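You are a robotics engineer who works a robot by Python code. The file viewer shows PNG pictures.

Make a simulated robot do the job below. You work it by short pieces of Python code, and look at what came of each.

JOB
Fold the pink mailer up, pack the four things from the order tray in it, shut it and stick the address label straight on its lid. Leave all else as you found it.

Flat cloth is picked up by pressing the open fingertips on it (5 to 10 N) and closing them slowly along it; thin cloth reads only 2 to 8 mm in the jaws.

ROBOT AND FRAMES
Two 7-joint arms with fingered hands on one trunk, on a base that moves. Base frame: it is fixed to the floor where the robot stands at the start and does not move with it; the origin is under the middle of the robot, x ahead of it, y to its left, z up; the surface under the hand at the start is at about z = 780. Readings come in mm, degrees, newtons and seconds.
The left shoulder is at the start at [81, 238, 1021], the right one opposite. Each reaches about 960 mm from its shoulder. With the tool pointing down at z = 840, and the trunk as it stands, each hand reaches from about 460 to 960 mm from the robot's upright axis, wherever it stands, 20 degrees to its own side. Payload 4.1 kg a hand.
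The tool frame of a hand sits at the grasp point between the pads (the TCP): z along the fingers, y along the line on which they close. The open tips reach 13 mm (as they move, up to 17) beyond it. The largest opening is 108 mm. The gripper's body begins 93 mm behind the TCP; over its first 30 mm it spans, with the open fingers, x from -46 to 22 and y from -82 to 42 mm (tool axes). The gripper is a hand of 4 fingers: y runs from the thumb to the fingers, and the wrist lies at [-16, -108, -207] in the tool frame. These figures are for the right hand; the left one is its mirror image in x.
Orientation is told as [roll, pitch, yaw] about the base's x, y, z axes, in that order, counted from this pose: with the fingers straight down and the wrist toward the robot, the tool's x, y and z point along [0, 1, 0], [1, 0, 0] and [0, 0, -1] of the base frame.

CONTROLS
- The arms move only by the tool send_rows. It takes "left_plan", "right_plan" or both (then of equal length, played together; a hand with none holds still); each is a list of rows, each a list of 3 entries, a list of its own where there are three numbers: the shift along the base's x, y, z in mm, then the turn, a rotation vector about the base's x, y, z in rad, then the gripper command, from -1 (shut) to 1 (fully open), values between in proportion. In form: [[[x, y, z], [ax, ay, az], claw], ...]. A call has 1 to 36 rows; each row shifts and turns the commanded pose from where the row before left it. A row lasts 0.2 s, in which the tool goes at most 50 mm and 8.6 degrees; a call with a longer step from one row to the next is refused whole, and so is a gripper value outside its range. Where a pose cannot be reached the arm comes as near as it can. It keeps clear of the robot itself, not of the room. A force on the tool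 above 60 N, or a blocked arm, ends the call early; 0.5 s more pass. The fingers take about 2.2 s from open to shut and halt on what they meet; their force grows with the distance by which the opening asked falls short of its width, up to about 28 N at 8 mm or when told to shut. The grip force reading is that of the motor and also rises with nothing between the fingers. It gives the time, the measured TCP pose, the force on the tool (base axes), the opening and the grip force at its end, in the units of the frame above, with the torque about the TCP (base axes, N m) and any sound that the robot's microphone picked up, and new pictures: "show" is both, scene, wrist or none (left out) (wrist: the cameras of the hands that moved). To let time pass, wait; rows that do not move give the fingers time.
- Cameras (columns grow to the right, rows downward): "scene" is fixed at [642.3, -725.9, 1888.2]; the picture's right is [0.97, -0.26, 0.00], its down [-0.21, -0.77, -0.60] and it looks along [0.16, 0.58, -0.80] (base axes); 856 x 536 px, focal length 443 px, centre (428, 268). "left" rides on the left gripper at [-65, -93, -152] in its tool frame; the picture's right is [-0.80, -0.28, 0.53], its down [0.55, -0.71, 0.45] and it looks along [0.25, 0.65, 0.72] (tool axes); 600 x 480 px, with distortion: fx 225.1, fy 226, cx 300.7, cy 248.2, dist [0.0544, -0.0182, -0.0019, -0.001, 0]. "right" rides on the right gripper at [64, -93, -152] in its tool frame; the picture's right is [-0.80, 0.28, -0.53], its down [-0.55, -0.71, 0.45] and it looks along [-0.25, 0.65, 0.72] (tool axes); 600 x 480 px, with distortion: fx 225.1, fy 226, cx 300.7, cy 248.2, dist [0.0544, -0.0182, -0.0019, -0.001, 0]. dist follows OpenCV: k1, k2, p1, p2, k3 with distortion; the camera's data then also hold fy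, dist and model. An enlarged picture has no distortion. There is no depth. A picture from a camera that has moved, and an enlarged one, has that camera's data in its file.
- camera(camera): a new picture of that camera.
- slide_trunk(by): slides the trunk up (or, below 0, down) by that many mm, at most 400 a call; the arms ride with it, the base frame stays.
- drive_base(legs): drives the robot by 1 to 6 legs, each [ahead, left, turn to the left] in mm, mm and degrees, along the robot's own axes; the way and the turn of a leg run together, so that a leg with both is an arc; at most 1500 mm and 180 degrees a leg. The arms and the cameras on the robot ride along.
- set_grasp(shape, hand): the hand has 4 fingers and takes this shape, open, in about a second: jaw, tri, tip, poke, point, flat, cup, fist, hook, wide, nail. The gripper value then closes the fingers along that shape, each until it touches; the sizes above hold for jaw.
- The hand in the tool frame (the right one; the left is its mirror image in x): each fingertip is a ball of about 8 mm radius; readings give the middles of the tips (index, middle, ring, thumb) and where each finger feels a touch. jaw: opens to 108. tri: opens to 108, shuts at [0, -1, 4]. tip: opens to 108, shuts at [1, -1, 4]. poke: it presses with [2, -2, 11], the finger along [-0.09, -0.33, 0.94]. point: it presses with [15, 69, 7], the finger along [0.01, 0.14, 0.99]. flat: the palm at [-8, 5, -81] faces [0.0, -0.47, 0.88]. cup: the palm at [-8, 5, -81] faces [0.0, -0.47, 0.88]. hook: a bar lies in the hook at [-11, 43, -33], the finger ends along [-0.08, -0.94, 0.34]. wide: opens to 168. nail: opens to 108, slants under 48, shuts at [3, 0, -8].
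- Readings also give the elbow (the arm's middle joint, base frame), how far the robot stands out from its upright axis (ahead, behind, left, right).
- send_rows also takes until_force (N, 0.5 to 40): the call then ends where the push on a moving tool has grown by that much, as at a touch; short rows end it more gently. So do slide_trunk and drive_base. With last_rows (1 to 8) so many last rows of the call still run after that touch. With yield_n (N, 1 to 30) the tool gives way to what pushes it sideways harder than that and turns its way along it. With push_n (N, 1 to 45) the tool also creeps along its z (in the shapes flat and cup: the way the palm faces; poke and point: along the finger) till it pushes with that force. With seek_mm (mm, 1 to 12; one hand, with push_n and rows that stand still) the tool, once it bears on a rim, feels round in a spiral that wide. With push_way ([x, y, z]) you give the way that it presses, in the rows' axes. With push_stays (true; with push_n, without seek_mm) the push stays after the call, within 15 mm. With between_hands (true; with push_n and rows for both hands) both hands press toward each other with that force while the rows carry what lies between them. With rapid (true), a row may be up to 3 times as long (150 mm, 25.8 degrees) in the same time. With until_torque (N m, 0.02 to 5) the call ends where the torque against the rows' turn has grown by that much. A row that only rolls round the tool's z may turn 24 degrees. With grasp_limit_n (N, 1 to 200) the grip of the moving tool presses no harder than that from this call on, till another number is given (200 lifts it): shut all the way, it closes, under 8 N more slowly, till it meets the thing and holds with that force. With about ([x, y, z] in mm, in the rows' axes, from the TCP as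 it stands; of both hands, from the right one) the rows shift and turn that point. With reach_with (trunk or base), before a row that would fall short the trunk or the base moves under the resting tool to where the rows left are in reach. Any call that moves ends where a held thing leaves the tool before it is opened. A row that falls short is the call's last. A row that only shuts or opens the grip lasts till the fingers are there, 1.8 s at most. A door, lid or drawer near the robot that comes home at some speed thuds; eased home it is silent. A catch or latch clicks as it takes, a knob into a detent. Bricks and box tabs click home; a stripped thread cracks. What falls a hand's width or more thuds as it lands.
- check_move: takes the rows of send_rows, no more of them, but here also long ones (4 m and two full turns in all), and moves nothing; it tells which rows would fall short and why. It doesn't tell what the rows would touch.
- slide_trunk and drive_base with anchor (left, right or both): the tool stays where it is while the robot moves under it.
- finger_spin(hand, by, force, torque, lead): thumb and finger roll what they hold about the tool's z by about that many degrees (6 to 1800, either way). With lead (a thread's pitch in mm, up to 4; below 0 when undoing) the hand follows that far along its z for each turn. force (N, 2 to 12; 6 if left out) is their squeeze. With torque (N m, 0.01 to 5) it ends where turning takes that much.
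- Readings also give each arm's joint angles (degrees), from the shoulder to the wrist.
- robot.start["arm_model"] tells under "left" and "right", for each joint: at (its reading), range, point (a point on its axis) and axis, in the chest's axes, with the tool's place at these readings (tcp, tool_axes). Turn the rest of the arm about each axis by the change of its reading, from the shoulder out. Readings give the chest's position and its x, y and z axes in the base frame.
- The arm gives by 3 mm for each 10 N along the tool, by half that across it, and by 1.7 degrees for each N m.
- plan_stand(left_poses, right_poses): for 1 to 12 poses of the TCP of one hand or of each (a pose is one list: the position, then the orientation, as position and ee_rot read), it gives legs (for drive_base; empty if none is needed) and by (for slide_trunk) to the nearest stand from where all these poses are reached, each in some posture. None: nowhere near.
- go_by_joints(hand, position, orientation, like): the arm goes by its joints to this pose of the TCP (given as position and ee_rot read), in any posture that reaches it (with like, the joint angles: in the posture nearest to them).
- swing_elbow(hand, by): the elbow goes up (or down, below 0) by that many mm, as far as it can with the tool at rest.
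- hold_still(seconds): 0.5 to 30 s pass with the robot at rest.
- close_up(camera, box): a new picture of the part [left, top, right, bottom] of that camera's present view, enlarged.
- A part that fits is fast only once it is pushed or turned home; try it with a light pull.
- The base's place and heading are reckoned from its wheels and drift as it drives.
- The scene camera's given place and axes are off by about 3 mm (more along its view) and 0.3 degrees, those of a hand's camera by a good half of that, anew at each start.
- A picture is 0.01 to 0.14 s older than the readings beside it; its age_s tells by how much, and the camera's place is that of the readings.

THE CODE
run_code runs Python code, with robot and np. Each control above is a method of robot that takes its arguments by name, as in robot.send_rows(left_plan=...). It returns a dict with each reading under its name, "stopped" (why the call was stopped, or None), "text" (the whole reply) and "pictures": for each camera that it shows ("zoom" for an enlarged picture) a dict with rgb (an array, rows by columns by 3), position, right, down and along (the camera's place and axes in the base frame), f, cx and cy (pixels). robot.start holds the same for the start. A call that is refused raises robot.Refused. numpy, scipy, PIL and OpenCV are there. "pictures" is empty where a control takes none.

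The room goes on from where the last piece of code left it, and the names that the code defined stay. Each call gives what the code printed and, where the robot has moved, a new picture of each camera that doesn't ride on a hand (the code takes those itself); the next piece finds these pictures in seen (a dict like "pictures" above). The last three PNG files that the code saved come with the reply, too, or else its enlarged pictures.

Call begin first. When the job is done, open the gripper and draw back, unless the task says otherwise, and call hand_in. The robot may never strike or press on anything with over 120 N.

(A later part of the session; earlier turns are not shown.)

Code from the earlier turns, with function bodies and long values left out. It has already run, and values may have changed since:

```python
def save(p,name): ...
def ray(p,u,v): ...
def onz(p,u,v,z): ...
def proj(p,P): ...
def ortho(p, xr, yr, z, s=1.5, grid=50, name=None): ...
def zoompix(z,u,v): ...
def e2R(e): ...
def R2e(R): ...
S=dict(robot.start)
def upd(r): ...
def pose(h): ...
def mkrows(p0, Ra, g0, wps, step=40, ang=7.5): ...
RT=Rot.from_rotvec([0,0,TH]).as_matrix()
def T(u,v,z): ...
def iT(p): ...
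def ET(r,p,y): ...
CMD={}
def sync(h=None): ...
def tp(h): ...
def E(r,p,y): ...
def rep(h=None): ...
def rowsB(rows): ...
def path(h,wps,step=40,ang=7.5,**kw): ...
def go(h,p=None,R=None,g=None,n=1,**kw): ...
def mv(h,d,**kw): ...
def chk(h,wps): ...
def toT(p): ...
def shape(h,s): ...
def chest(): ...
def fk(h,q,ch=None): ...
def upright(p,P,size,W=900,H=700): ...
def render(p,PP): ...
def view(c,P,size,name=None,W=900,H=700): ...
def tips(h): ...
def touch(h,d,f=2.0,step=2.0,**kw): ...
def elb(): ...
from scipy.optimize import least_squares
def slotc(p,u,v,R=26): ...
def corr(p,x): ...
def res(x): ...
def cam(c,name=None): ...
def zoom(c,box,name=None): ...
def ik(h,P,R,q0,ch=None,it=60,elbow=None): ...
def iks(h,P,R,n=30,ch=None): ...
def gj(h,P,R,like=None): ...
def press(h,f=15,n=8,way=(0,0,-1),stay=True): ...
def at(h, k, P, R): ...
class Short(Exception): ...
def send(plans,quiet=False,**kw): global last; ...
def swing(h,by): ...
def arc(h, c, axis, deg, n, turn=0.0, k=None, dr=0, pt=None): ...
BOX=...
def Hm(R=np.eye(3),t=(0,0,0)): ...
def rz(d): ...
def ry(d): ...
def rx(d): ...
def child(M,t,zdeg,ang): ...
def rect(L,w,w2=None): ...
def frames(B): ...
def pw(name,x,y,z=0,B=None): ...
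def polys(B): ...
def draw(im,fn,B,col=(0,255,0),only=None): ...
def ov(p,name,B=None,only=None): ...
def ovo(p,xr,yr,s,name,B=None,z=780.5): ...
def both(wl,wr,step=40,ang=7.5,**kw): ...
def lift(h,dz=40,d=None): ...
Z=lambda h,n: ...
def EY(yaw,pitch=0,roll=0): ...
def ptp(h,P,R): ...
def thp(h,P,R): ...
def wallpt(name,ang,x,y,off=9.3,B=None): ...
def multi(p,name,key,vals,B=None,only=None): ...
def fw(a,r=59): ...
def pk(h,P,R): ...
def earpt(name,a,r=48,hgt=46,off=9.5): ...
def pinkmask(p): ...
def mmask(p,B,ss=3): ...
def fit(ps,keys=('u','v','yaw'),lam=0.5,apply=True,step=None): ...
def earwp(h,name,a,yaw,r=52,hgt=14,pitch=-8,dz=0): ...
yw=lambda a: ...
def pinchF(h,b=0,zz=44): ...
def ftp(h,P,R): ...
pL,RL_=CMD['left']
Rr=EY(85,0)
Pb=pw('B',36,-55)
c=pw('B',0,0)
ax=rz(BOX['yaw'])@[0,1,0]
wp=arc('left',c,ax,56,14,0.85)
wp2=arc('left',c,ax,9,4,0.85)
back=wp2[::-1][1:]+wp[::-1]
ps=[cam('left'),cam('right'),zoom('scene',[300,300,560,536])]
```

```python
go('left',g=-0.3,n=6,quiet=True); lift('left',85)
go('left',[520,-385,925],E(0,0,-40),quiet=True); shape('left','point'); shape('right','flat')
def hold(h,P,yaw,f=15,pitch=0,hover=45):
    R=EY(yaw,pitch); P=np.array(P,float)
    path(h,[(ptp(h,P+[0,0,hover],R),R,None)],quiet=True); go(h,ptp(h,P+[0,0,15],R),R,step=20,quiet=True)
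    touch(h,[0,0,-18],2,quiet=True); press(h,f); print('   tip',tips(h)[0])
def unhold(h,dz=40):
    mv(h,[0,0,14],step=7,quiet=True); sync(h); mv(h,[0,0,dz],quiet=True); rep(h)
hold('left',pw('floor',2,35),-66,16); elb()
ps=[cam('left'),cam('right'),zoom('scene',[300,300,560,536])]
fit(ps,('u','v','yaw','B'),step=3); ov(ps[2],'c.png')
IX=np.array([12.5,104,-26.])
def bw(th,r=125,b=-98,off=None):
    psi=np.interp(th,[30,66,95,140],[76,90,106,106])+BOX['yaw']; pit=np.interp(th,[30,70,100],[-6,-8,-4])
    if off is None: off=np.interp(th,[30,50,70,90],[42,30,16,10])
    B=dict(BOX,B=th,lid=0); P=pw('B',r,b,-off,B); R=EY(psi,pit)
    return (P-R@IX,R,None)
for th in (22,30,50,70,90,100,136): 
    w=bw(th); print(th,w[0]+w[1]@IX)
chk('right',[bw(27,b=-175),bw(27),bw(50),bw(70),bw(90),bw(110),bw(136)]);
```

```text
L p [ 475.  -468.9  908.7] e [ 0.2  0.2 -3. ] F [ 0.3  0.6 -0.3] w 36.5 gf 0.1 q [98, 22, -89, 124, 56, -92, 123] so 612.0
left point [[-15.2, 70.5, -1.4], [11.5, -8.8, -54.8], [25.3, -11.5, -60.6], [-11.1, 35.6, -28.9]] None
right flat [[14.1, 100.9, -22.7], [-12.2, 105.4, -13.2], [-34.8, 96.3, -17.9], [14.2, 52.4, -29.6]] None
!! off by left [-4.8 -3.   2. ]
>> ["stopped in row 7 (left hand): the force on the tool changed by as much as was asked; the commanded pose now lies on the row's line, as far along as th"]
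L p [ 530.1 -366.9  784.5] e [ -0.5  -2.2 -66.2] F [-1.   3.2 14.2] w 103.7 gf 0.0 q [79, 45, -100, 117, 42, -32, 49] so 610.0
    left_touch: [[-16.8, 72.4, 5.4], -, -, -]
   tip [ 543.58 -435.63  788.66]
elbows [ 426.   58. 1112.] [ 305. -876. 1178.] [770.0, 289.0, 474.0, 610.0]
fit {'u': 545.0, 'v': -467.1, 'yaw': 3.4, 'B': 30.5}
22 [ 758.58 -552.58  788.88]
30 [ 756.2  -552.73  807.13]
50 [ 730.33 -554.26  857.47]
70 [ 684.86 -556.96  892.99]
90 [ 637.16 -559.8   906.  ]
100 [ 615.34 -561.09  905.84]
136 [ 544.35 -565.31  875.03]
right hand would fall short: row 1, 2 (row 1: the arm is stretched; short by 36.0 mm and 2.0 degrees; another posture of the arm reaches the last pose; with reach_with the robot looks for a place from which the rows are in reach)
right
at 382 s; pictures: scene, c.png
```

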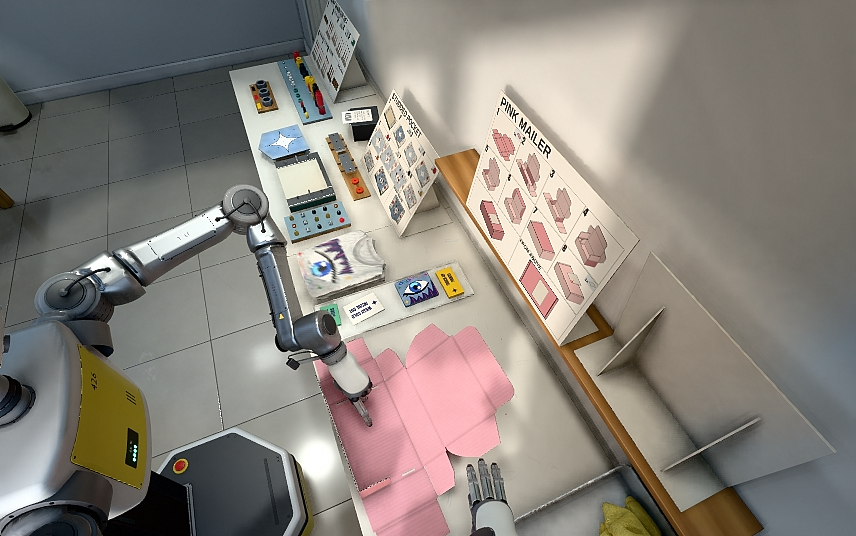

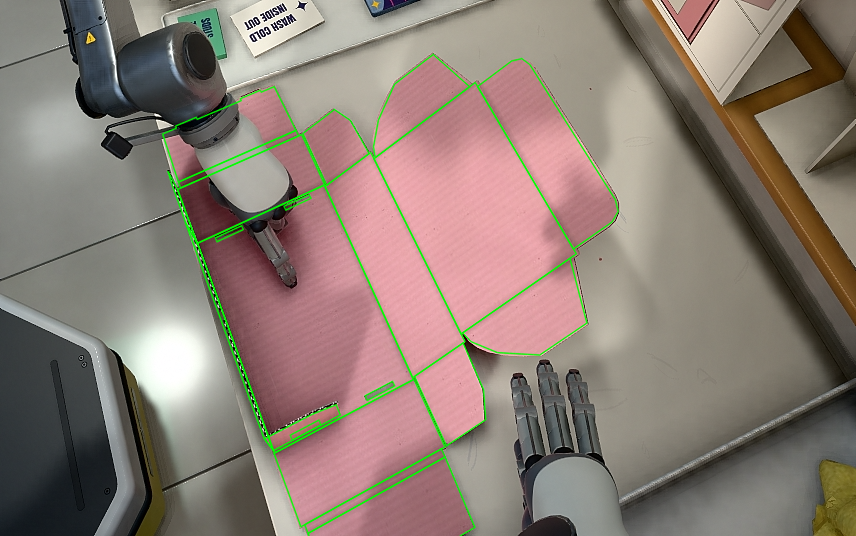

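```python
def bw(th,r=118,b=-98,off=None,dz=0):
    psi=np.interp(th,[30,50,70,95,140],[62,74,90,106,106])+BOX['yaw']; pit=np.interp(th,[30,70,100],[-6,-8,-4])
    if off is None: off=np.interp(th,[30,50,70,90],[34,28,16,10])
    B=dict(BOX,B=th,lid=0); P=pw('B',r,b,-off,B)+[0,0,dz]; R=EY(psi,pit)
    return (P-R@IX,R,None)
wp=[bw(30,b=-185,dz=50),bw(30,b=-172,dz=14),bw(30,b=-135),bw(30,b=-100)]
r=chk('right',wp+[bw(t) for t in (40,50,60,70,80,90,110,136)])
if 'every row' in r['text']:
    path('right',wp[:1]); r=path('right',wp[1:],step=5,until_force=5); print(tips('right'))
    for a0,a1 in((30,55),(55,78)):
        path('right',[bw(a) for a in np.linspace(a0,a1,8)[1:]]+[(None,None,None,2)]); print(RT.T@np.array(S['left_contact_force']))
        if np.linalg.norm(S['right_contact_force'])>7: break
    BOX['B']=a1
    ps=[cam('left'),cam('right'),zoom('scene',[300,300,560,536])]
    fit(ps,('B','lid'),step=4); ov(ps[2],'c.png'); ov(ps[1],'a.png')
```

```text
every row is in reach
right 
R p [ 722.  -735.6  824.8] e [ 0.  -6.4 65.4] F [-0.3  0.   0.1] w 0.2 gf 0.2 q [66, 61, -67, 59, 130, -61, -69] so 577.0
R p [ 716.9 -649.9  769.8] e [-0.1 -6.4 65.4] F [ 0.5 -0.6 -1. ] w 103.8 gf 0.1 q [64, 58, -72, 70, 125, -48, -60] so 558.0
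    right_touch: [[17.2, 41.5, -86.8], -, -, -]
[[ 745.69 -554.66  808.61]
 [ 774.4  -553.    803.42]
 [ 790.6  -571.65  806.54]
 [ 724.71 -599.74  806.05]]
R p [ 713.1 -653.8  821.7] e [-0.2 -7.6 81.3] F [ 0.5 -0.6  0. ] w 0.0 gf 0.0 q [67, 55, -66, 60, 129, -67, -76] so 539.0
    right_touch: [[20.5, 38.1, -86.5], -, -, -]
[ 0.21  1.49 15.7 ]
R p [ 693.2 -653.9  853.3] e [-0.2 -6.9 97.9] F [ 1.3 -0.5 -0.8] w 103.7 gf 0.1 q [70, 53, -63, 55, 129, -83, -86] so 524.0
    right_touch: [[21.8, 73.9, -60.8], -, -, -]
[ 0.96  0.37 16.4 ]
fit {'B': 76.1, 'lid': 1.4}
at 393 s; pictures: scene, c.png, a.png
```

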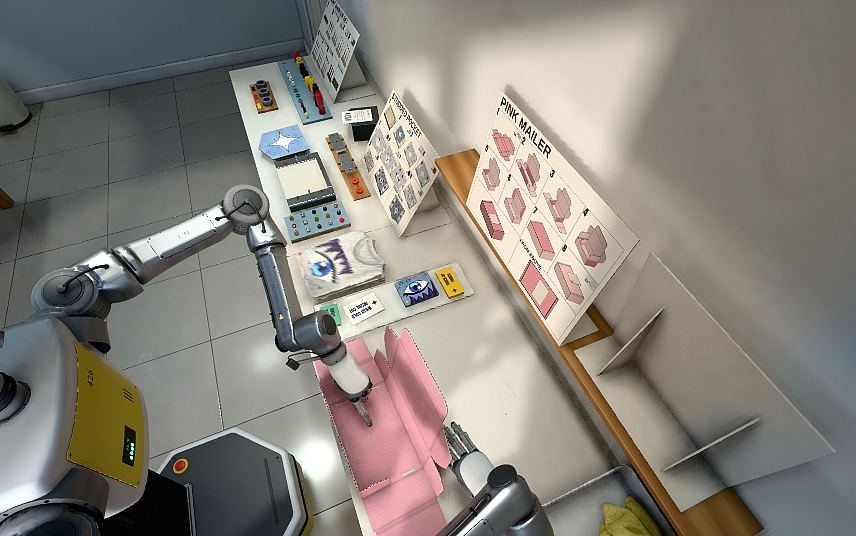

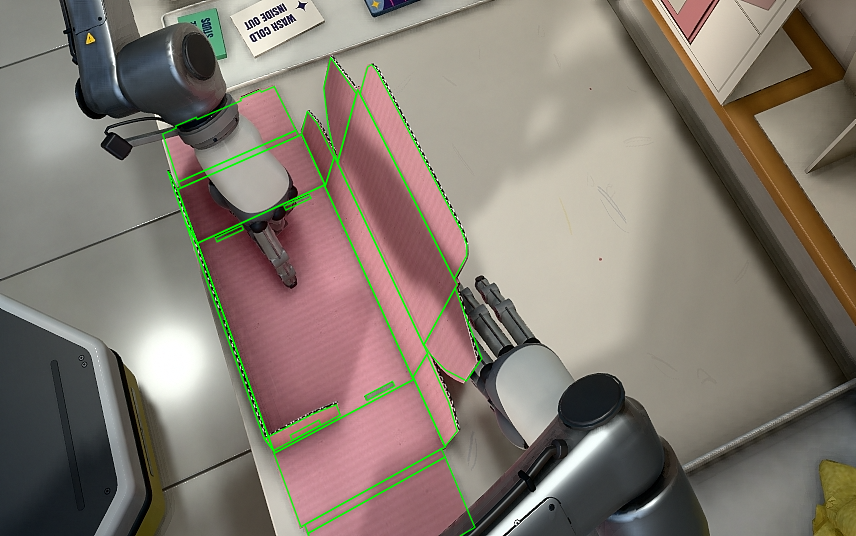

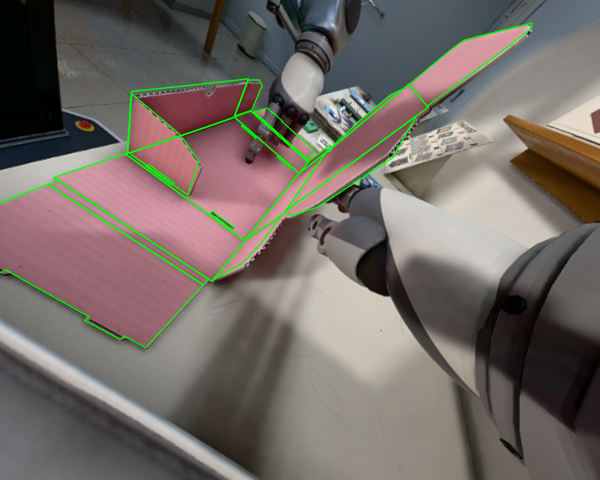

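```python
path('right',[bw(a) for a in np.linspace(78,98,7)[1:]]+[(None,None,None,2)])
path('right',[bw(a,off=np.interp(a,[60,98],[34,10])) for a in np.linspace(98,60,9)[1:]])
unhold('left',70)
hold('left',pw('floor',-28,176),-82,15); elb()
BOX['B']=58
ps=[cam('left'),cam('right'),zoom('scene',[300,300,560,536])]
fit(ps,('u','v','yaw','B','lid'),step=3); ov(ps[2],'c.png'); ov(ps[0],'a.png')
```

```text
R p [ 667.9 -649.5  863.1] e [ -0.   -4.6 108.8] F [ 1.6 -0.1 -0.3] w 0.2 gf 0.1 q [72, 54, -66, 61, 129, -88, -91] so 528.0
    right_touch: [[17.3, 111.0, -24.9], -, -, -]
R p [ 720.8 -654.5  825.4] e [ 0.  -7.6 85. ] F [ 0.6  0.9 -1.9] w 0.2 gf 0.0 q [70, 52, -66, 53, 130, -73, -81] so 520.0
    right_touch: [[19.3, 39.5, -84.1], -, -, -]
L p [ 529.  -368.7  860.1] e [ -0.2   0.  -66.1] F [0.2 0.5 0.8] w 103.7 gf 0.1 q [90, 47, -100, 122, 54, -34, 48] so 521.0
>> ["stopped in row 5 (left hand): the force on the tool changed by as much as was asked; the commanded pose now lies on the row's line, as far along as th"]
L p [ 512.9 -225.4  785.3] e [ -0.3  -1.8 -81.8] F [ 1.   6.5 15.6] w 0.0 gf 0.0 q [91, 60, -117, 124, 78, -12, 1] so 520.0
    left_touch: [[-16.2, 71.9, 5.0], -, -, -]
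   tip [ 507.12 -294.84  787.21]
elbows [ 379.  129. 1205.] [ 387. -792. 1094.] [789.0, 289.0, 547.0, 520.0]
fit {'u': 540.4, 'v': -464.5, 'yaw': 1.6, 'B': 59.1, 'lid': -1.3}
at 405 s; pictures: scene, c.png, a.png
```

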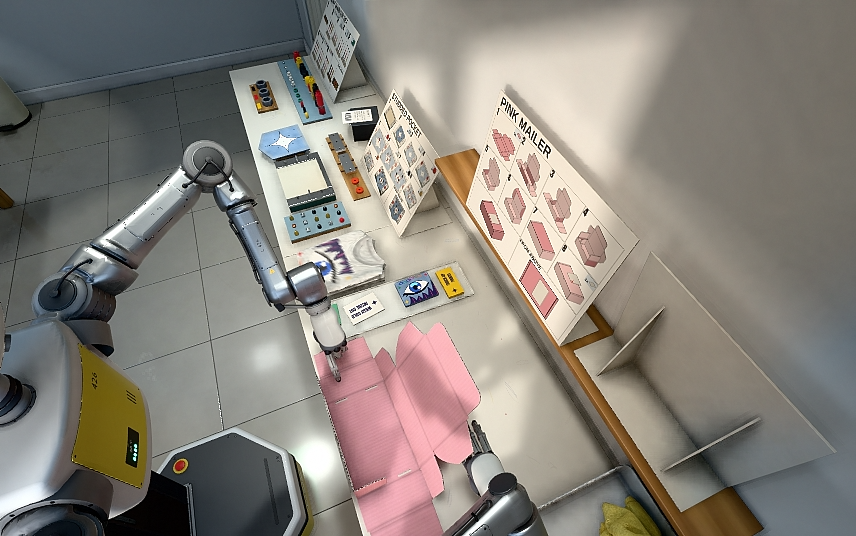

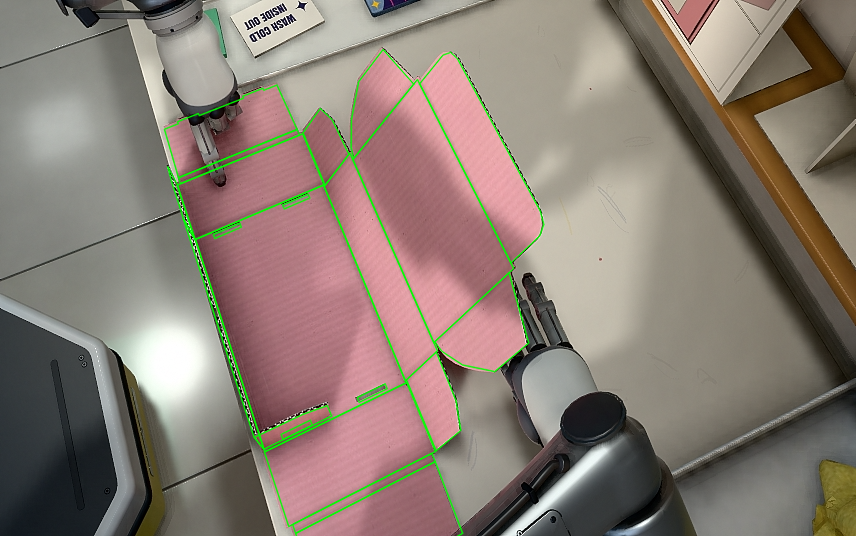

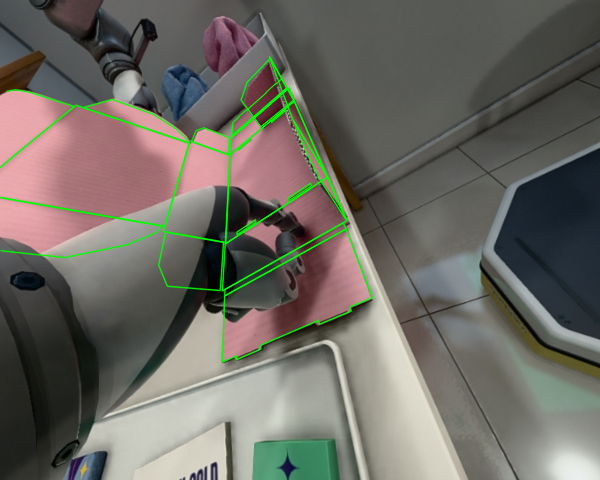

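```python
press('left',24)
path('right',[bw(a,off=np.interp(a,[60,75,98],[30,17,10])) for a in np.linspace(60,95,9)[1:]]+[(None,None,None,2)])
path('right',[bw(a) for a in np.linspace(95,120,8)[1:]]+[(None,None,None,2)]); rep('left')
BOX['B']=118
ps=[cam('left'),cam('right'),zoom('scene',[300,300,560,536])]
fit(ps,('u','v','yaw','B','lid'),step=3); ov(ps[2],'c.png'); ov(ps[1],'a.png')
```

```text
L p [ 511.9 -226.9  784.4] e [ -0.4  -3.1 -81.7] F [ 0.5  9.3 24.2] w 0.0 gf 0.1 q [91, 60, -117, 123, 78, -11, 0] so 519.0
    left_touch: [[-16.6, 70.9, 4.8], -, -, -]
R p [ 662.9 -654.3  862.1] e [  0.   -5.  107.1] F [ 2.1 -0.5 -0.2] w 0.0 gf 0.0 q [71, 56, -66, 63, 130, -86, -89] so 538.0
    right_touch: [[17.8, 112.5, -28.0], -, -, -]
R p [ 611.  -653.7  853. ] e [ -0.1  -4.5 107. ] F [1.4 0.2 1.1] w 0.0 gf 0.1 q [67, 64, -65, 80, 130, -79, -84] so 585.0
    right_touch: [[18.4, 110.3, -25.0], -, -, -]
L p [ 511.1 -229.3  783.2] e [ -0.3  -3.4 -81.8] F [-0.3 -2.4 25.4] w 0.0 gf 0.2 q [89, 60, -116, 123, 77, -10, 1] so 585.0
fit {'u': 532.7, 'v': -470.3, 'yaw': -1.3, 'B': 122.0, 'lid': -10.1}
at 412 s; pictures: scene, c.png, a.png
```

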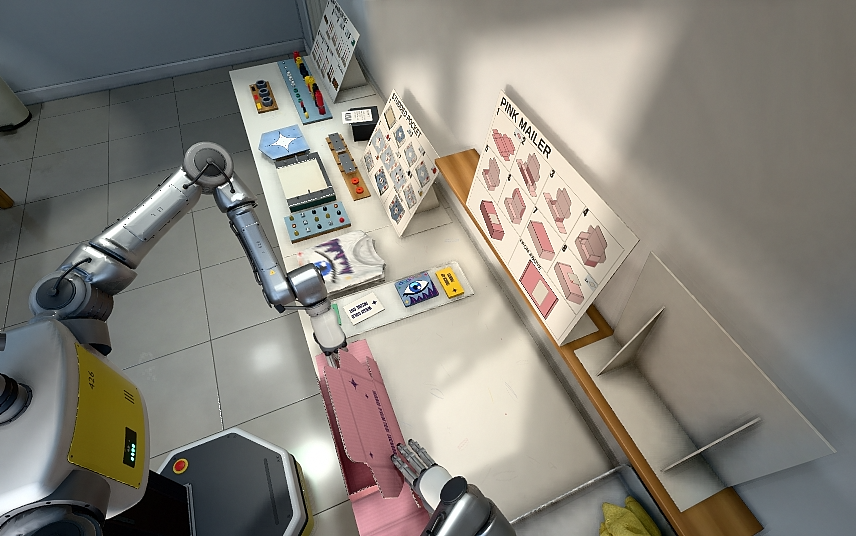

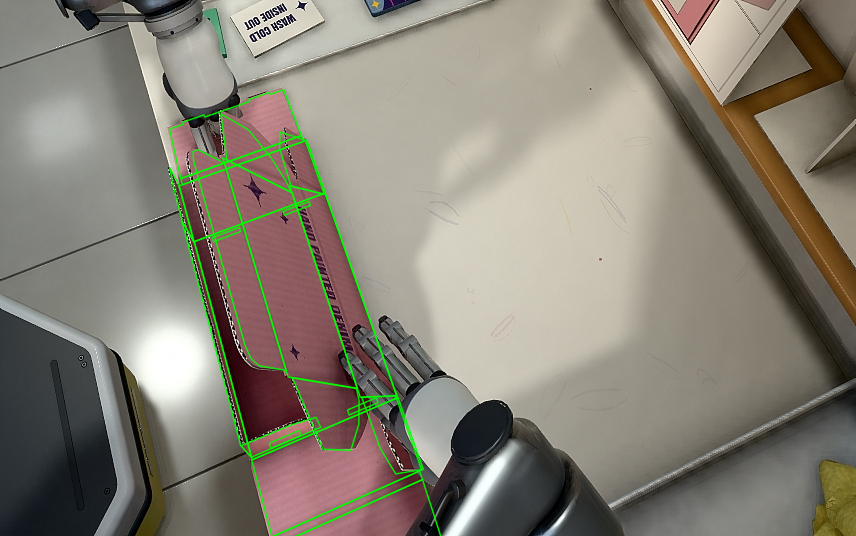

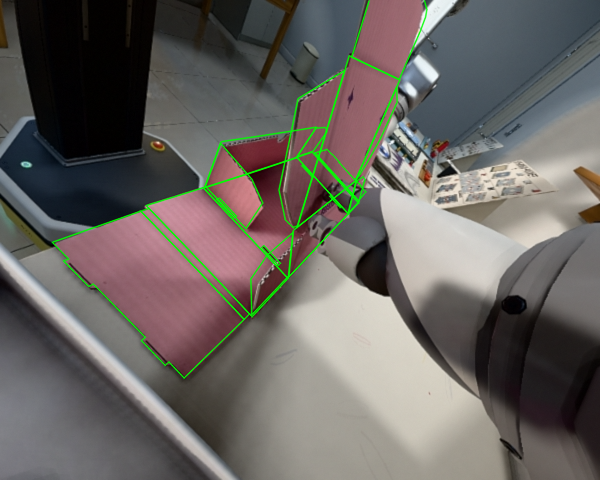

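```python
BOX.update(B=115,lid=0); fit([ps[0],ps[1]],('u','v','yaw','B','lid'),step=3)
path('right',[bw(a,b=-95) for a in np.linspace(116,141,8)[1:]]+[(None,None,None,2)]); rep('left'); print(tips('right')[0])
BOX.update(B=136,lid=3)
ps=[cam('left'),cam('right')]
fit(ps,('u','v','yaw','B','lid'),step=3); ov(view('right',[560,-570,830],300),'a.png'); ov(ps[0],'b.png')
```

```text
fit {'u': 532.7, 'v': -470.7, 'yaw': -1.1, 'B': 115.0, 'lid': 0.2}
R p [ 559.2 -661.3  826.7] e [  0.   -4.8 104.3] F [ 2.  -1.   1.2] w 103.5 gf 0.1 q [60, 71, -65, 93, 129, -70, -81] so 622.0
    right_touch: [[15.0, 104.2, -21.9], -, -, -]
L p [ 511.  -231.1  782.9] e [ -0.4  -3.5 -82. ] F [-1.3 -4.  25.2] w 103.4 gf 0.0 q [88, 59, -116, 122, 75, -10, 2] so 622.0
[ 522.68 -566.59  861.56]
fit {'u': 532.0, 'v': -469.2, 'yaw': -1.3, 'B': 138.6, 'lid': 5.4}
at 414 s; pictures: scene, a.png, b.png
```

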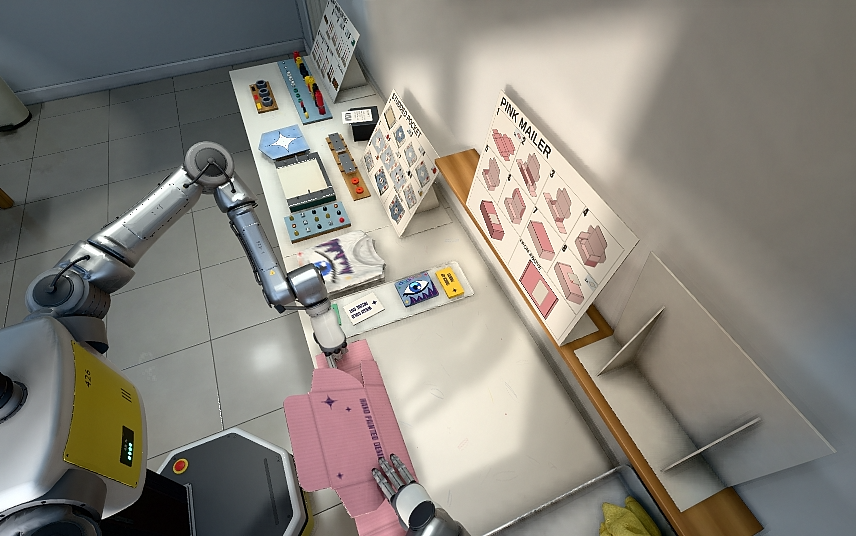

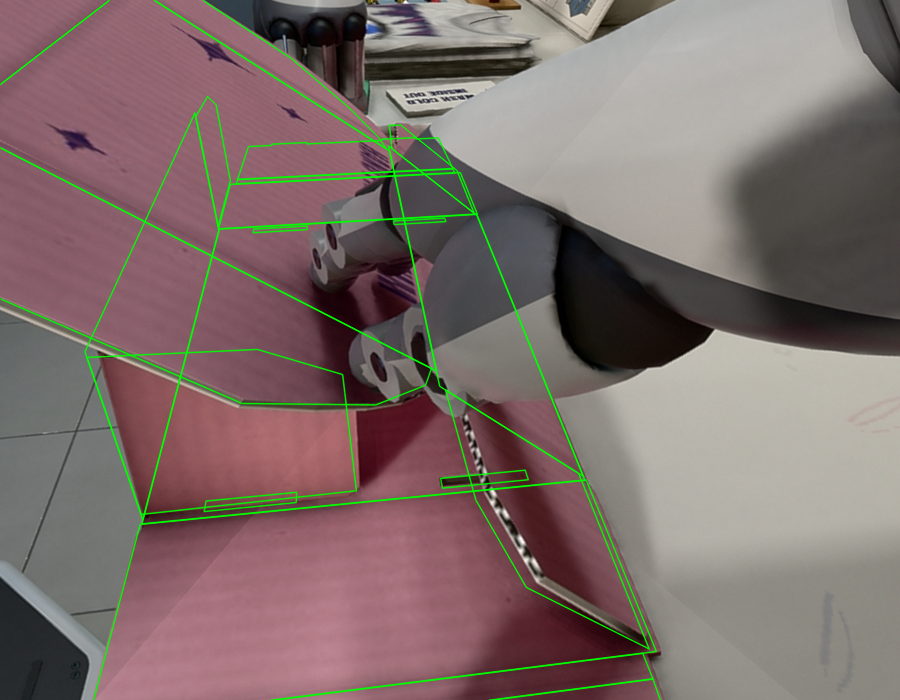

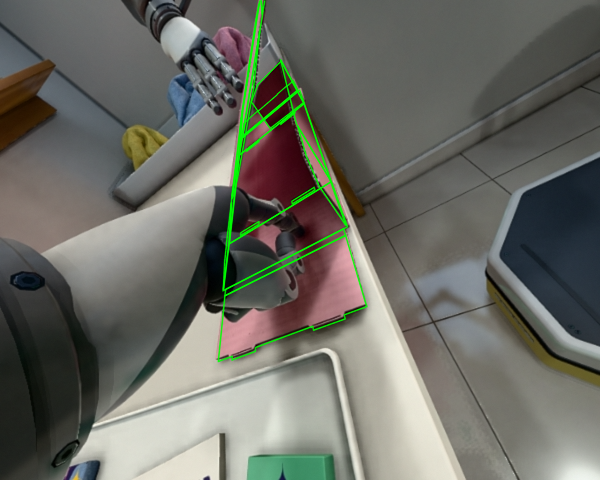

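```python
path('right',[bw(a,b=-95,off=np.interp(a,[80,100],[20,10])) for a in np.linspace(141,80,12)[1:]]+[(None,None,None,2)])
BOX.update(B=90,lid=0)
ps=[cam('left'),cam('right')]
fit(ps,('u','v','yaw','B','lid'),step=3); ov(view('right',[590,-590,840],300),'a.png')
```

```text
R p [ 669.3 -665.3  853.6] e [-0.1 -7.  95. ] F [0.6 0.3 0. ] w 103.5 gf 0.2 q [66, 59, -61, 66, 128, -78, -82] so 561.0
fit {'u': 530.3, 'v': -469.3, 'yaw': -1.4, 'B': 90.7, 'lid': 2.8}
at 418 s; pictures: scene, a.png
```

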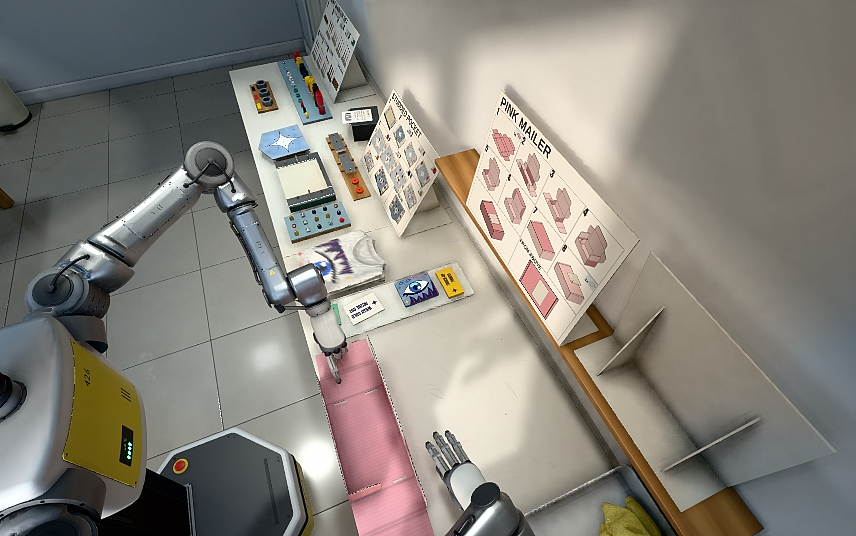

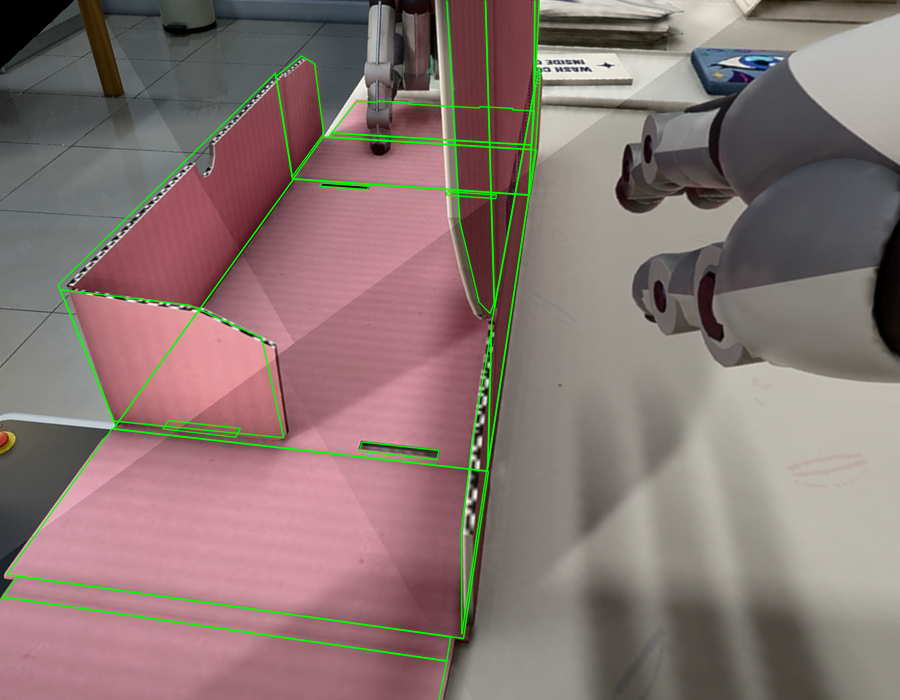

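```python
go('right',ptp('right',[660,-650,900],EY(92,-5)),EY(92,-5),quiet=True); shape('right','point')
unhold('left',75)
hold('left',pw('floor',-12,15),-68,16,hover=90); elb()
ps=[cam('left'),cam('right')]
fit(ps,('u','v','yaw'),step=3)
def foldear(h,name,amax=135,start=True,end=True):
    s=1 if h=='right' else -1
    if name[1]=='B': yw=lambda a:s*np.interp(a,[-14,30,60,90,136],[95,92,85,72,57])+BOX['yaw']
    else: yw=lambda a:s*np.interp(a,[0,135],[25,85])+BOX['yaw']
    if start:
        w0=[earwp(h,name,-16,yw(-16),dz=60 if name[1]=='B' else 95),earwp(h,name,-16,yw(-16))]
        r=chk(h,w0+[earwp(h,name,a,yw(a)) for a in (30,60,90,amax)])
        if 'every row' not in r['text']: return
        path(h,w0[:1],quiet=True); path(h,w0[1:],step=20,quiet=True); print(tips(h)[0]); elb()
    for a0,a1 in ((-16,30),(30,65),(65,100),(100,amax)):
        path(h,[earwp(h,name,a,yw(a)) for a in np.linspace(a0,a1,7)[1:]]+[(None,None,None,2)])
        if np.linalg.norm(S[h+'_contact_force'])>5: print('FORCE'); return
    if end:
        path(h,[earwp(h,name,a,yw(a)) for a in (120,100,85,70)]+[(None,None,None,2)])
    return yw
yw=foldear('right','eBR',end=False)
multi(view('left',pw('floor',40,-95,30),220),'a.png','eBR',[125,135,145]); multi(view('right',pw('floor',40,-95,30),200),'b.png','eBR',[125,135,145])
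```

```text
right point [[15.3, 69.3, -0.6], [-10.9, -7.2, -57.3], [-26.5, -10.8, -63.5], [11.3, 38.0, -31.5]] None
!! off by left [-0.7 -2.3 -7.1]
!! off by left [ 2.9  5.1 -4.2]
L p [ 514.1 -224.1  862.1] e [ -0.1   0.1 -81.9] F [-0.7  0.3  0.1] w 103.4 gf 0.1 q [101, 63, -116, 127, 95, -17, -8] so 567.0
!! off by left [ 2.6  1.2 -8.4]
>> ["stopped in row 3 (left hand): the force on the tool changed by as much as was asked; the commanded pose now lies on the row's line, as far along as th"]
L p [ 509.8 -384.7  786.4] e [ -0.3  -0.6 -68.3] F [-0.6  4.8 16.5] w 0.1 gf 0.0 q [80, 42, -100, 119, 42, -34, 50] so 569.0
    left_touch: [[-16.7, 72.3, 4.9], -, -, -]
   tip [ 521.21 -453.24  786.69]
elbows [ 434.   41. 1116.] [ 352. -836. 1124.] [758.0, 289.0, 456.0, 569.0]
fit {'u': 526.7, 'v': -467.1, 'yaw': -2.1}
every row is in reach
right 
[ 620.63 -632.99  791.5 ]
elbows [ 430.   40. 1112.] [ 326. -851. 1072.] [719.0, 289.0, 456.0, 586.0]
R p [ 593.6 -702.6  783.6] e [-0.2 -8.1 89.6] F [ 0.5 -1.   0.2] w 0.1 gf 0.2 q [54, 70, -61, 82, 130, -66, -81] so 619.0
    right_touch: [[20.1, 73.0, 5.6], -, -, -]
R p [ 556.6 -682.8  781.8] e [ 0.  -8.2 80.5] F [ 0.3 -0.6  0.9] w 0.1 gf 0.0 q [50, 77, -62, 98, 128, -51, -70] so 650.0
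    right_touch: [[19.6, 73.1, 5.7], -, -, -]
R p [ 531.9 -650.3  783.6] e [ 0.2 -8.2 66.6] F [ 0.1 -1.4  0.4] w 103.7 gf 0.1 q [53, 83, -72, 115, 114, -30, -45] so 668.0
    right_touch: [[18.5, 73.5, 6.1], -, -, -]
R p [ 529.1 -618.5  785.3] e [ 0.1 -8.3 55. ] F [-1.2 -0.3  0.2] w 103.7 gf 0.0 q [53, 83, -80, 124, 71, -18, 3] so 670.0
    right_touch: [[10.5, 74.2, 6.0], -, -, -]
at 438 s; pictures: scene, a.png, b.png
```

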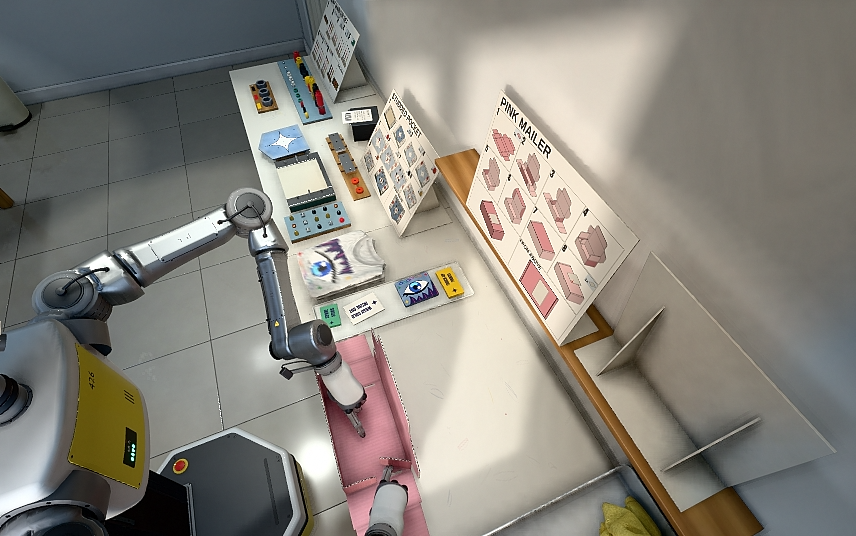

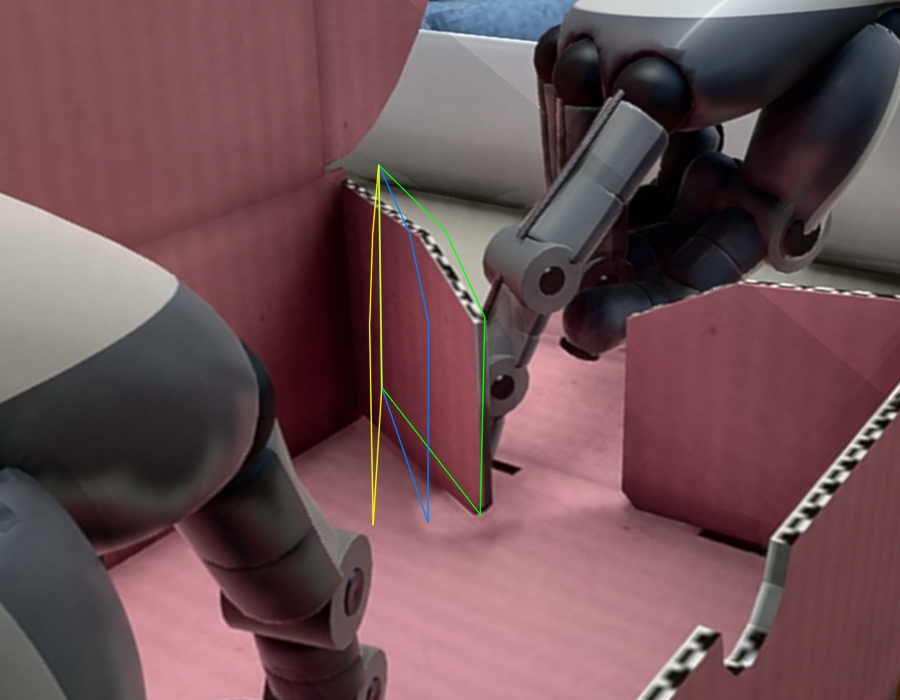

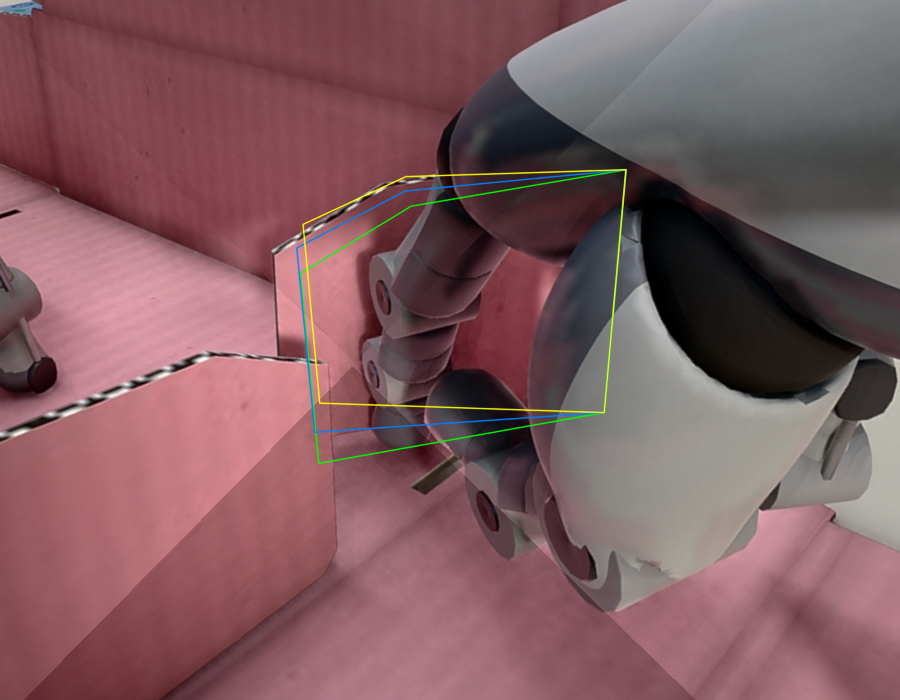

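```python
path('right',[earwp('right','eBR',a,yw(a)) for a in (120,100,85,62)]+[(None,None,None,2)])
BOX['eBR']=85
va=view('left',pw('floor',0,-95,20),280); vb=view('right',pw('floor',0,-60,20),300); ov(va,'a.png'); ov(vb,'b.png')
def pfit(obs,keys,apply=True):
    def res(x):
        B=dict(BOX,**dict(zip(keys,x))); F=frames(B); r=[]
        for p,name,a,b,u,v in obs:
            P=(F[name][0]@[a,b,0,1])[:3]; d=np.linalg.norm(P-p['position'])
            r+=list((proj(p,P)-[u,v])*d/p['f'])
        return np.r_[r,0.02*(x-x0)]
    x0=np.array([BOX[k] for k in keys],float); s=least_squares(res,x0)
    out={k:round(float(v),1) for k,v in zip(keys,s.x)}; print(out,'res mm',s.fun[:-len(keys)].round(1))
    if apply: BOX.update(out)
    return out
```

```text
R p [ 559.5 -684.3  784.2] e [-0.1 -8.3 81.6] F [ 0.2 -0.2 -0.9] w 0.1 gf 0.1 q [53, 76, -66, 96, 130, -51, -73] so 646.0
at 440 s; pictures: scene, a.png, b.png
```

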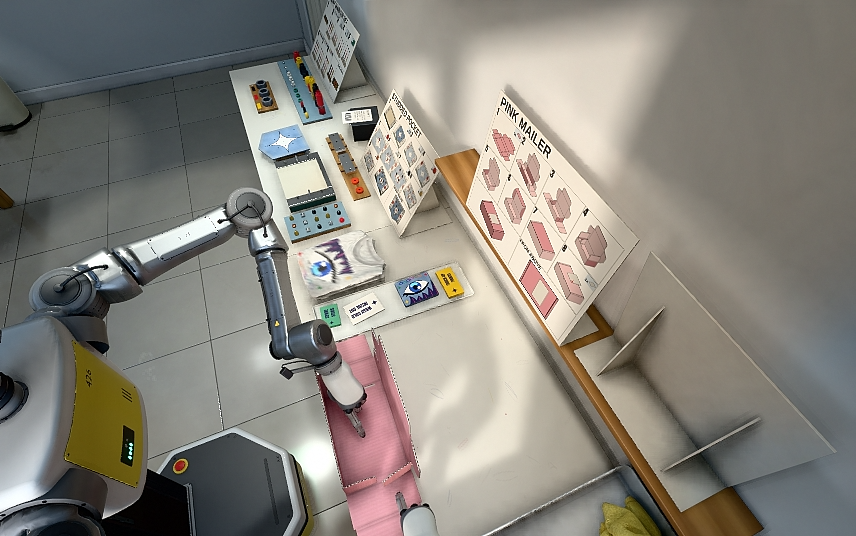

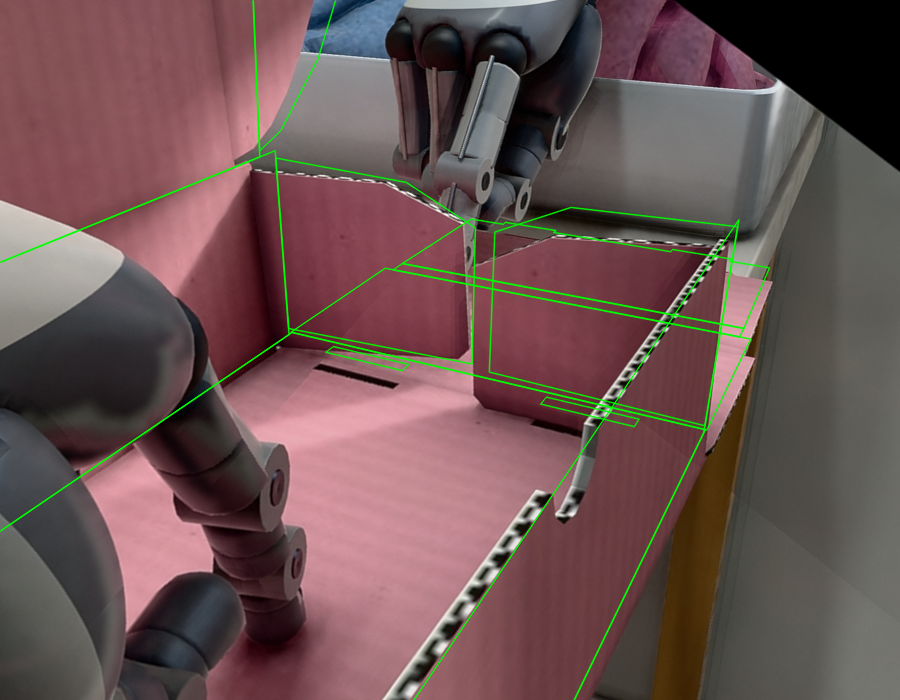

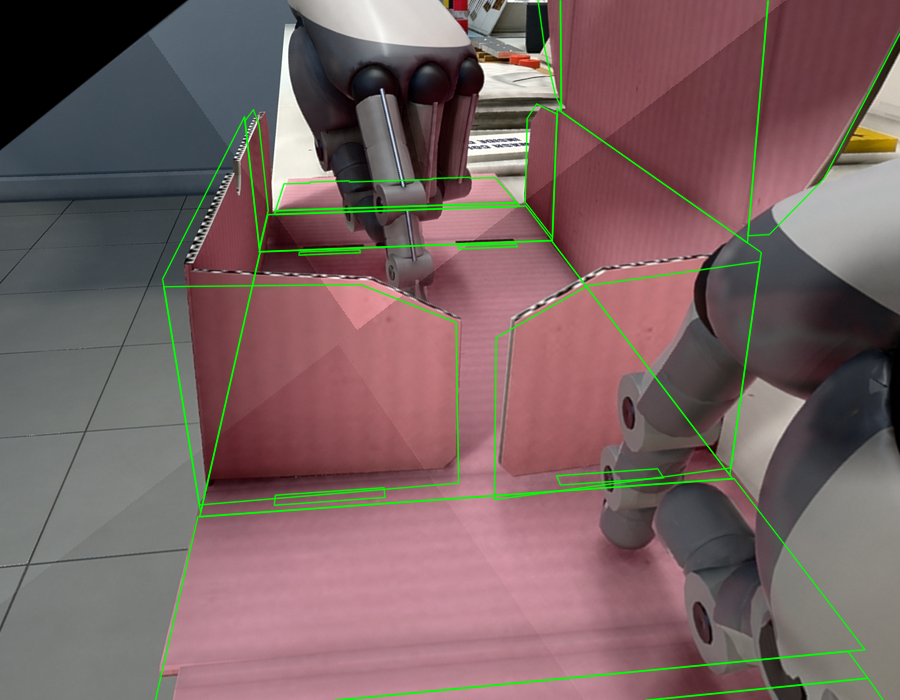

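```python
pfit([(va,'floor',41,-111.5,356,376),(va,'B',69,-115,252,166),(va,'F',68.5,115,724,240),(va,'eBR',72,52,464,224),(va,'eFR',72,-52,476,265),
      (vb,'F',68.5,115,188,265),(vb,'eBR',72,52,512,319),(vb,'eFR',72,-52,460,319),(vb,'floor',41,111.5,485,241),(vb,'sR',70,-77,163,672),(vb,'B',69,115,562,108)],('u','v','yaw','F','B','eBR','eFR'))
```

```text
{'u': 527.1, 'v': -455.2, 'yaw': -2.7, 'F': 92.7, 'B': 88.0, 'eBR': 77.5, 'eFR': 90.5} res mm [-1.4 -1.2 -1.  -2.8 -2.2 -2.2 -0.  -1.8 -1.6 -2.1 -1.2 -0.9 -1.9  0.5 -0.8  0.2  0.3 -1.  -2.5 -0.  -1.  -1.7]
at 440 s; pictures: none, as the robot has not moved
```

```python
BOX['B']=90
path('right',[earwp('right','eBR',a,yw(a)) for a in np.linspace(65,137,12)]+[(None,None,None,3)])
path('right',[earwp('right','eBR',a,yw(a)) for a in (120,100,85,65)]+[(None,None,None,2)])
BOX['eBR']=89
va=view('left',pw('floor',0,-95,20),280); vb=view('right',pw('floor',0,-60,20),300); ov(va,'a.png'); ov(vb,'b.png')
```

```text
R p [ 530.  -603.2  784.3] e [-0.  -8.3 54.2] F [-0.6 -0.7 -0.5] w 0.1 gf 0.1 q [53, 81, -82, 124, 61, -18, 12] so 666.0
    right_touch: [[10.8, 75.4, 5.8], -, -, -]
R p [ 553.8 -670.6  784.6] e [-0.1 -8.3 79.8] F [-0.5 -0.1  0.3] w 103.8 gf 0.1 q [57, 78, -73, 99, 132, -45, -72] so 649.0
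at 445 s; pictures: scene, a.png, b.png
```

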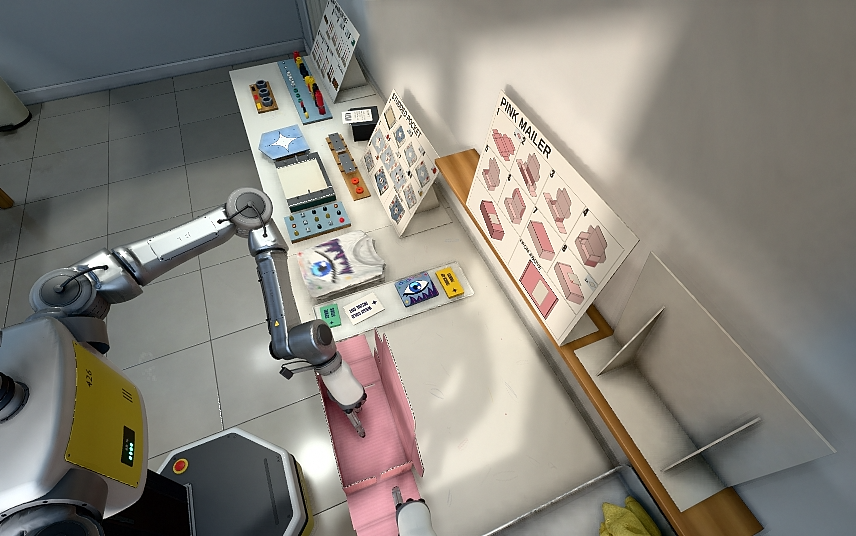

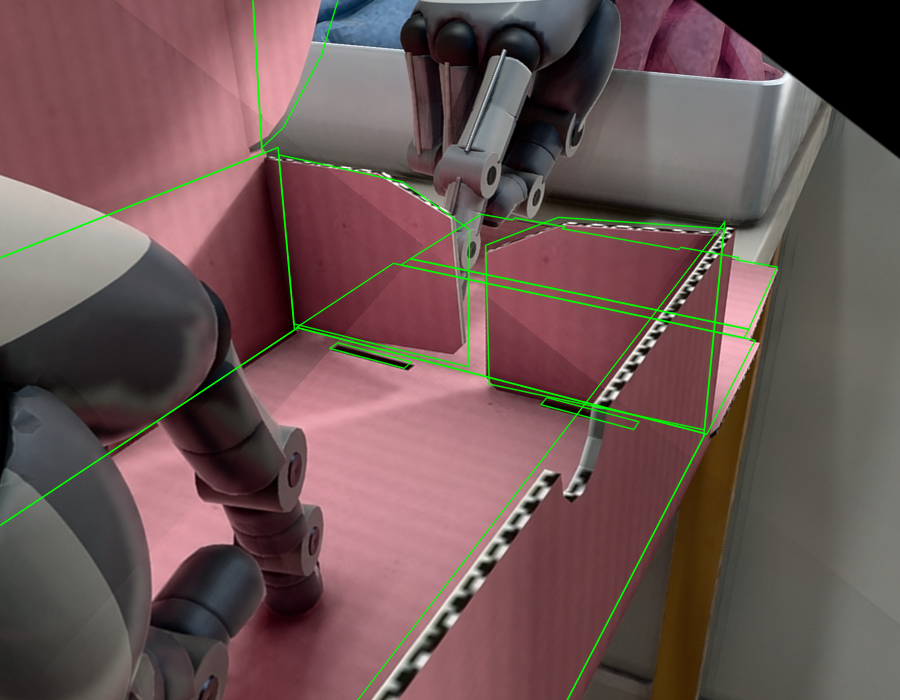

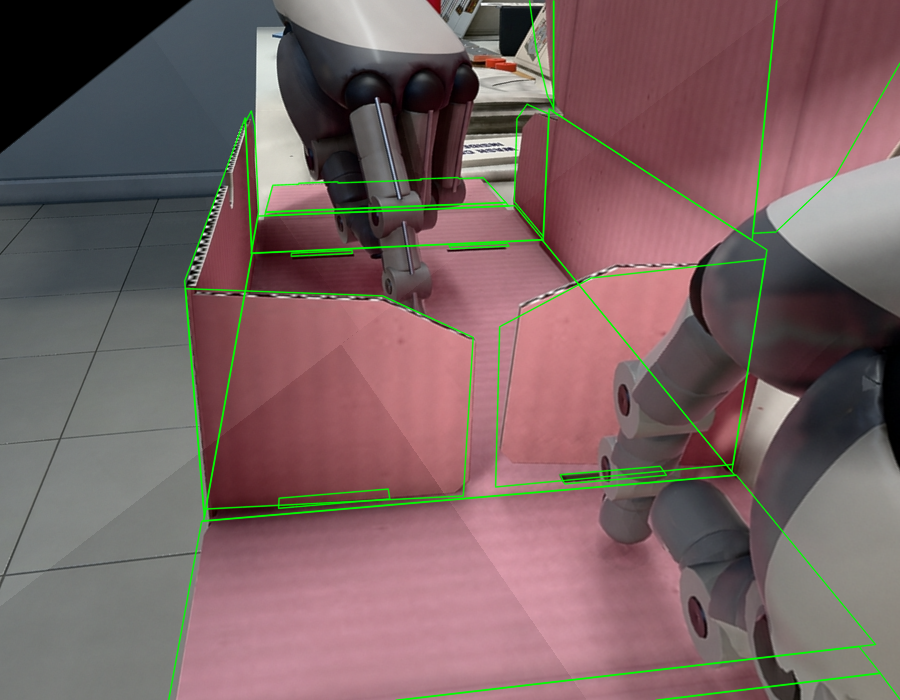

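```python
BOX['B']=85
go('right',CMD['right'][0]+[-5,-10,110],quiet=True); go('right',[570,-690,930],EY(45,0))
unhold('left',100)
go('left',[520,-370,950],E(0,0,-35))
r=upd(robot.drive_base(legs=[[-55,0,0]])); sync(); print(S['robot x, y, heading'])
shape('left','jaw'); shape('right','flat')
go('left',[480,-400,930],E(0,0,-15)); go('right',[500,-690,920],EY(35,0)); elb()
ps=[cam('left'),cam('right')]
fit(ps,('u','v','yaw'),step=3)
va=view('left',pw('floor',0,-60,20),380); vb=view('right',pw('floor',0,-60,20),380); ov(va,'a.png'); ov(vb,'b.png')
```

```text
R p [ 568.8 -690.7  926.3] e [ 0.  -0.3 44.5] F [ 0.2 -0.2 -0.4] w 103.8 gf 0.0 q [77, 92, -85, 120, 97, -36, -2] so 669.0
!! off by left [-1.6 -0.1 -6. ]
L p [ 507.7 -386.5  893.3] e [  0.1   1.5 -68.3] F [-0.1  0.5  0. ] w 104.0 gf 0.1 q [95, 46, -99, 125, 60, -36, 47] so 670.0
L p [ 520.  -367.5  950.7] e [  0.4   0.  -34.8] F [-0.8 -0.1  0. ] w 104.0 gf 0.0 q [97, 48, -92, 132, 52, -61, 84] so 670.0
[-25.7, -344.3, 7.7]
left jaw [[-8.6, 62.0, 3.4], [9.5, 52.5, 5.9], [27.3, 51.8, 1.4], [7.5, -57.6, 3.0]] None
right flat [[11.3, 100.6, -22.3], [-11.6, 110.8, -18.1], [-35.5, 101.3, -21.2], [14.4, 53.1, -28.7]] None
L p [ 478.  -399.9  929.8] e [  0.2   0.  -14.9] F [-0.1  0.9 -0.4] w 105.0 gf 0.1 q [97, 37, -92, 126, 52, -76, 104] so 670.0
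R p [ 496.9 -691.   921.7] e [ 0.2 -0.2 34.9] F [ 0.2 -0.4  0.6] w 0.2 gf 0.0 q [76, 95, -86, 127, 81, -35, 19] so 677.0
elbows [ 389.  -17. 1213.] [ 123. -932. 1220.] [688.0, 289.0, 390.0, 677.0]
fit {'u': 526.7, 'v': -454.4, 'yaw': -2.4}
at 458 s; pictures: scene, a.png, b.png
```

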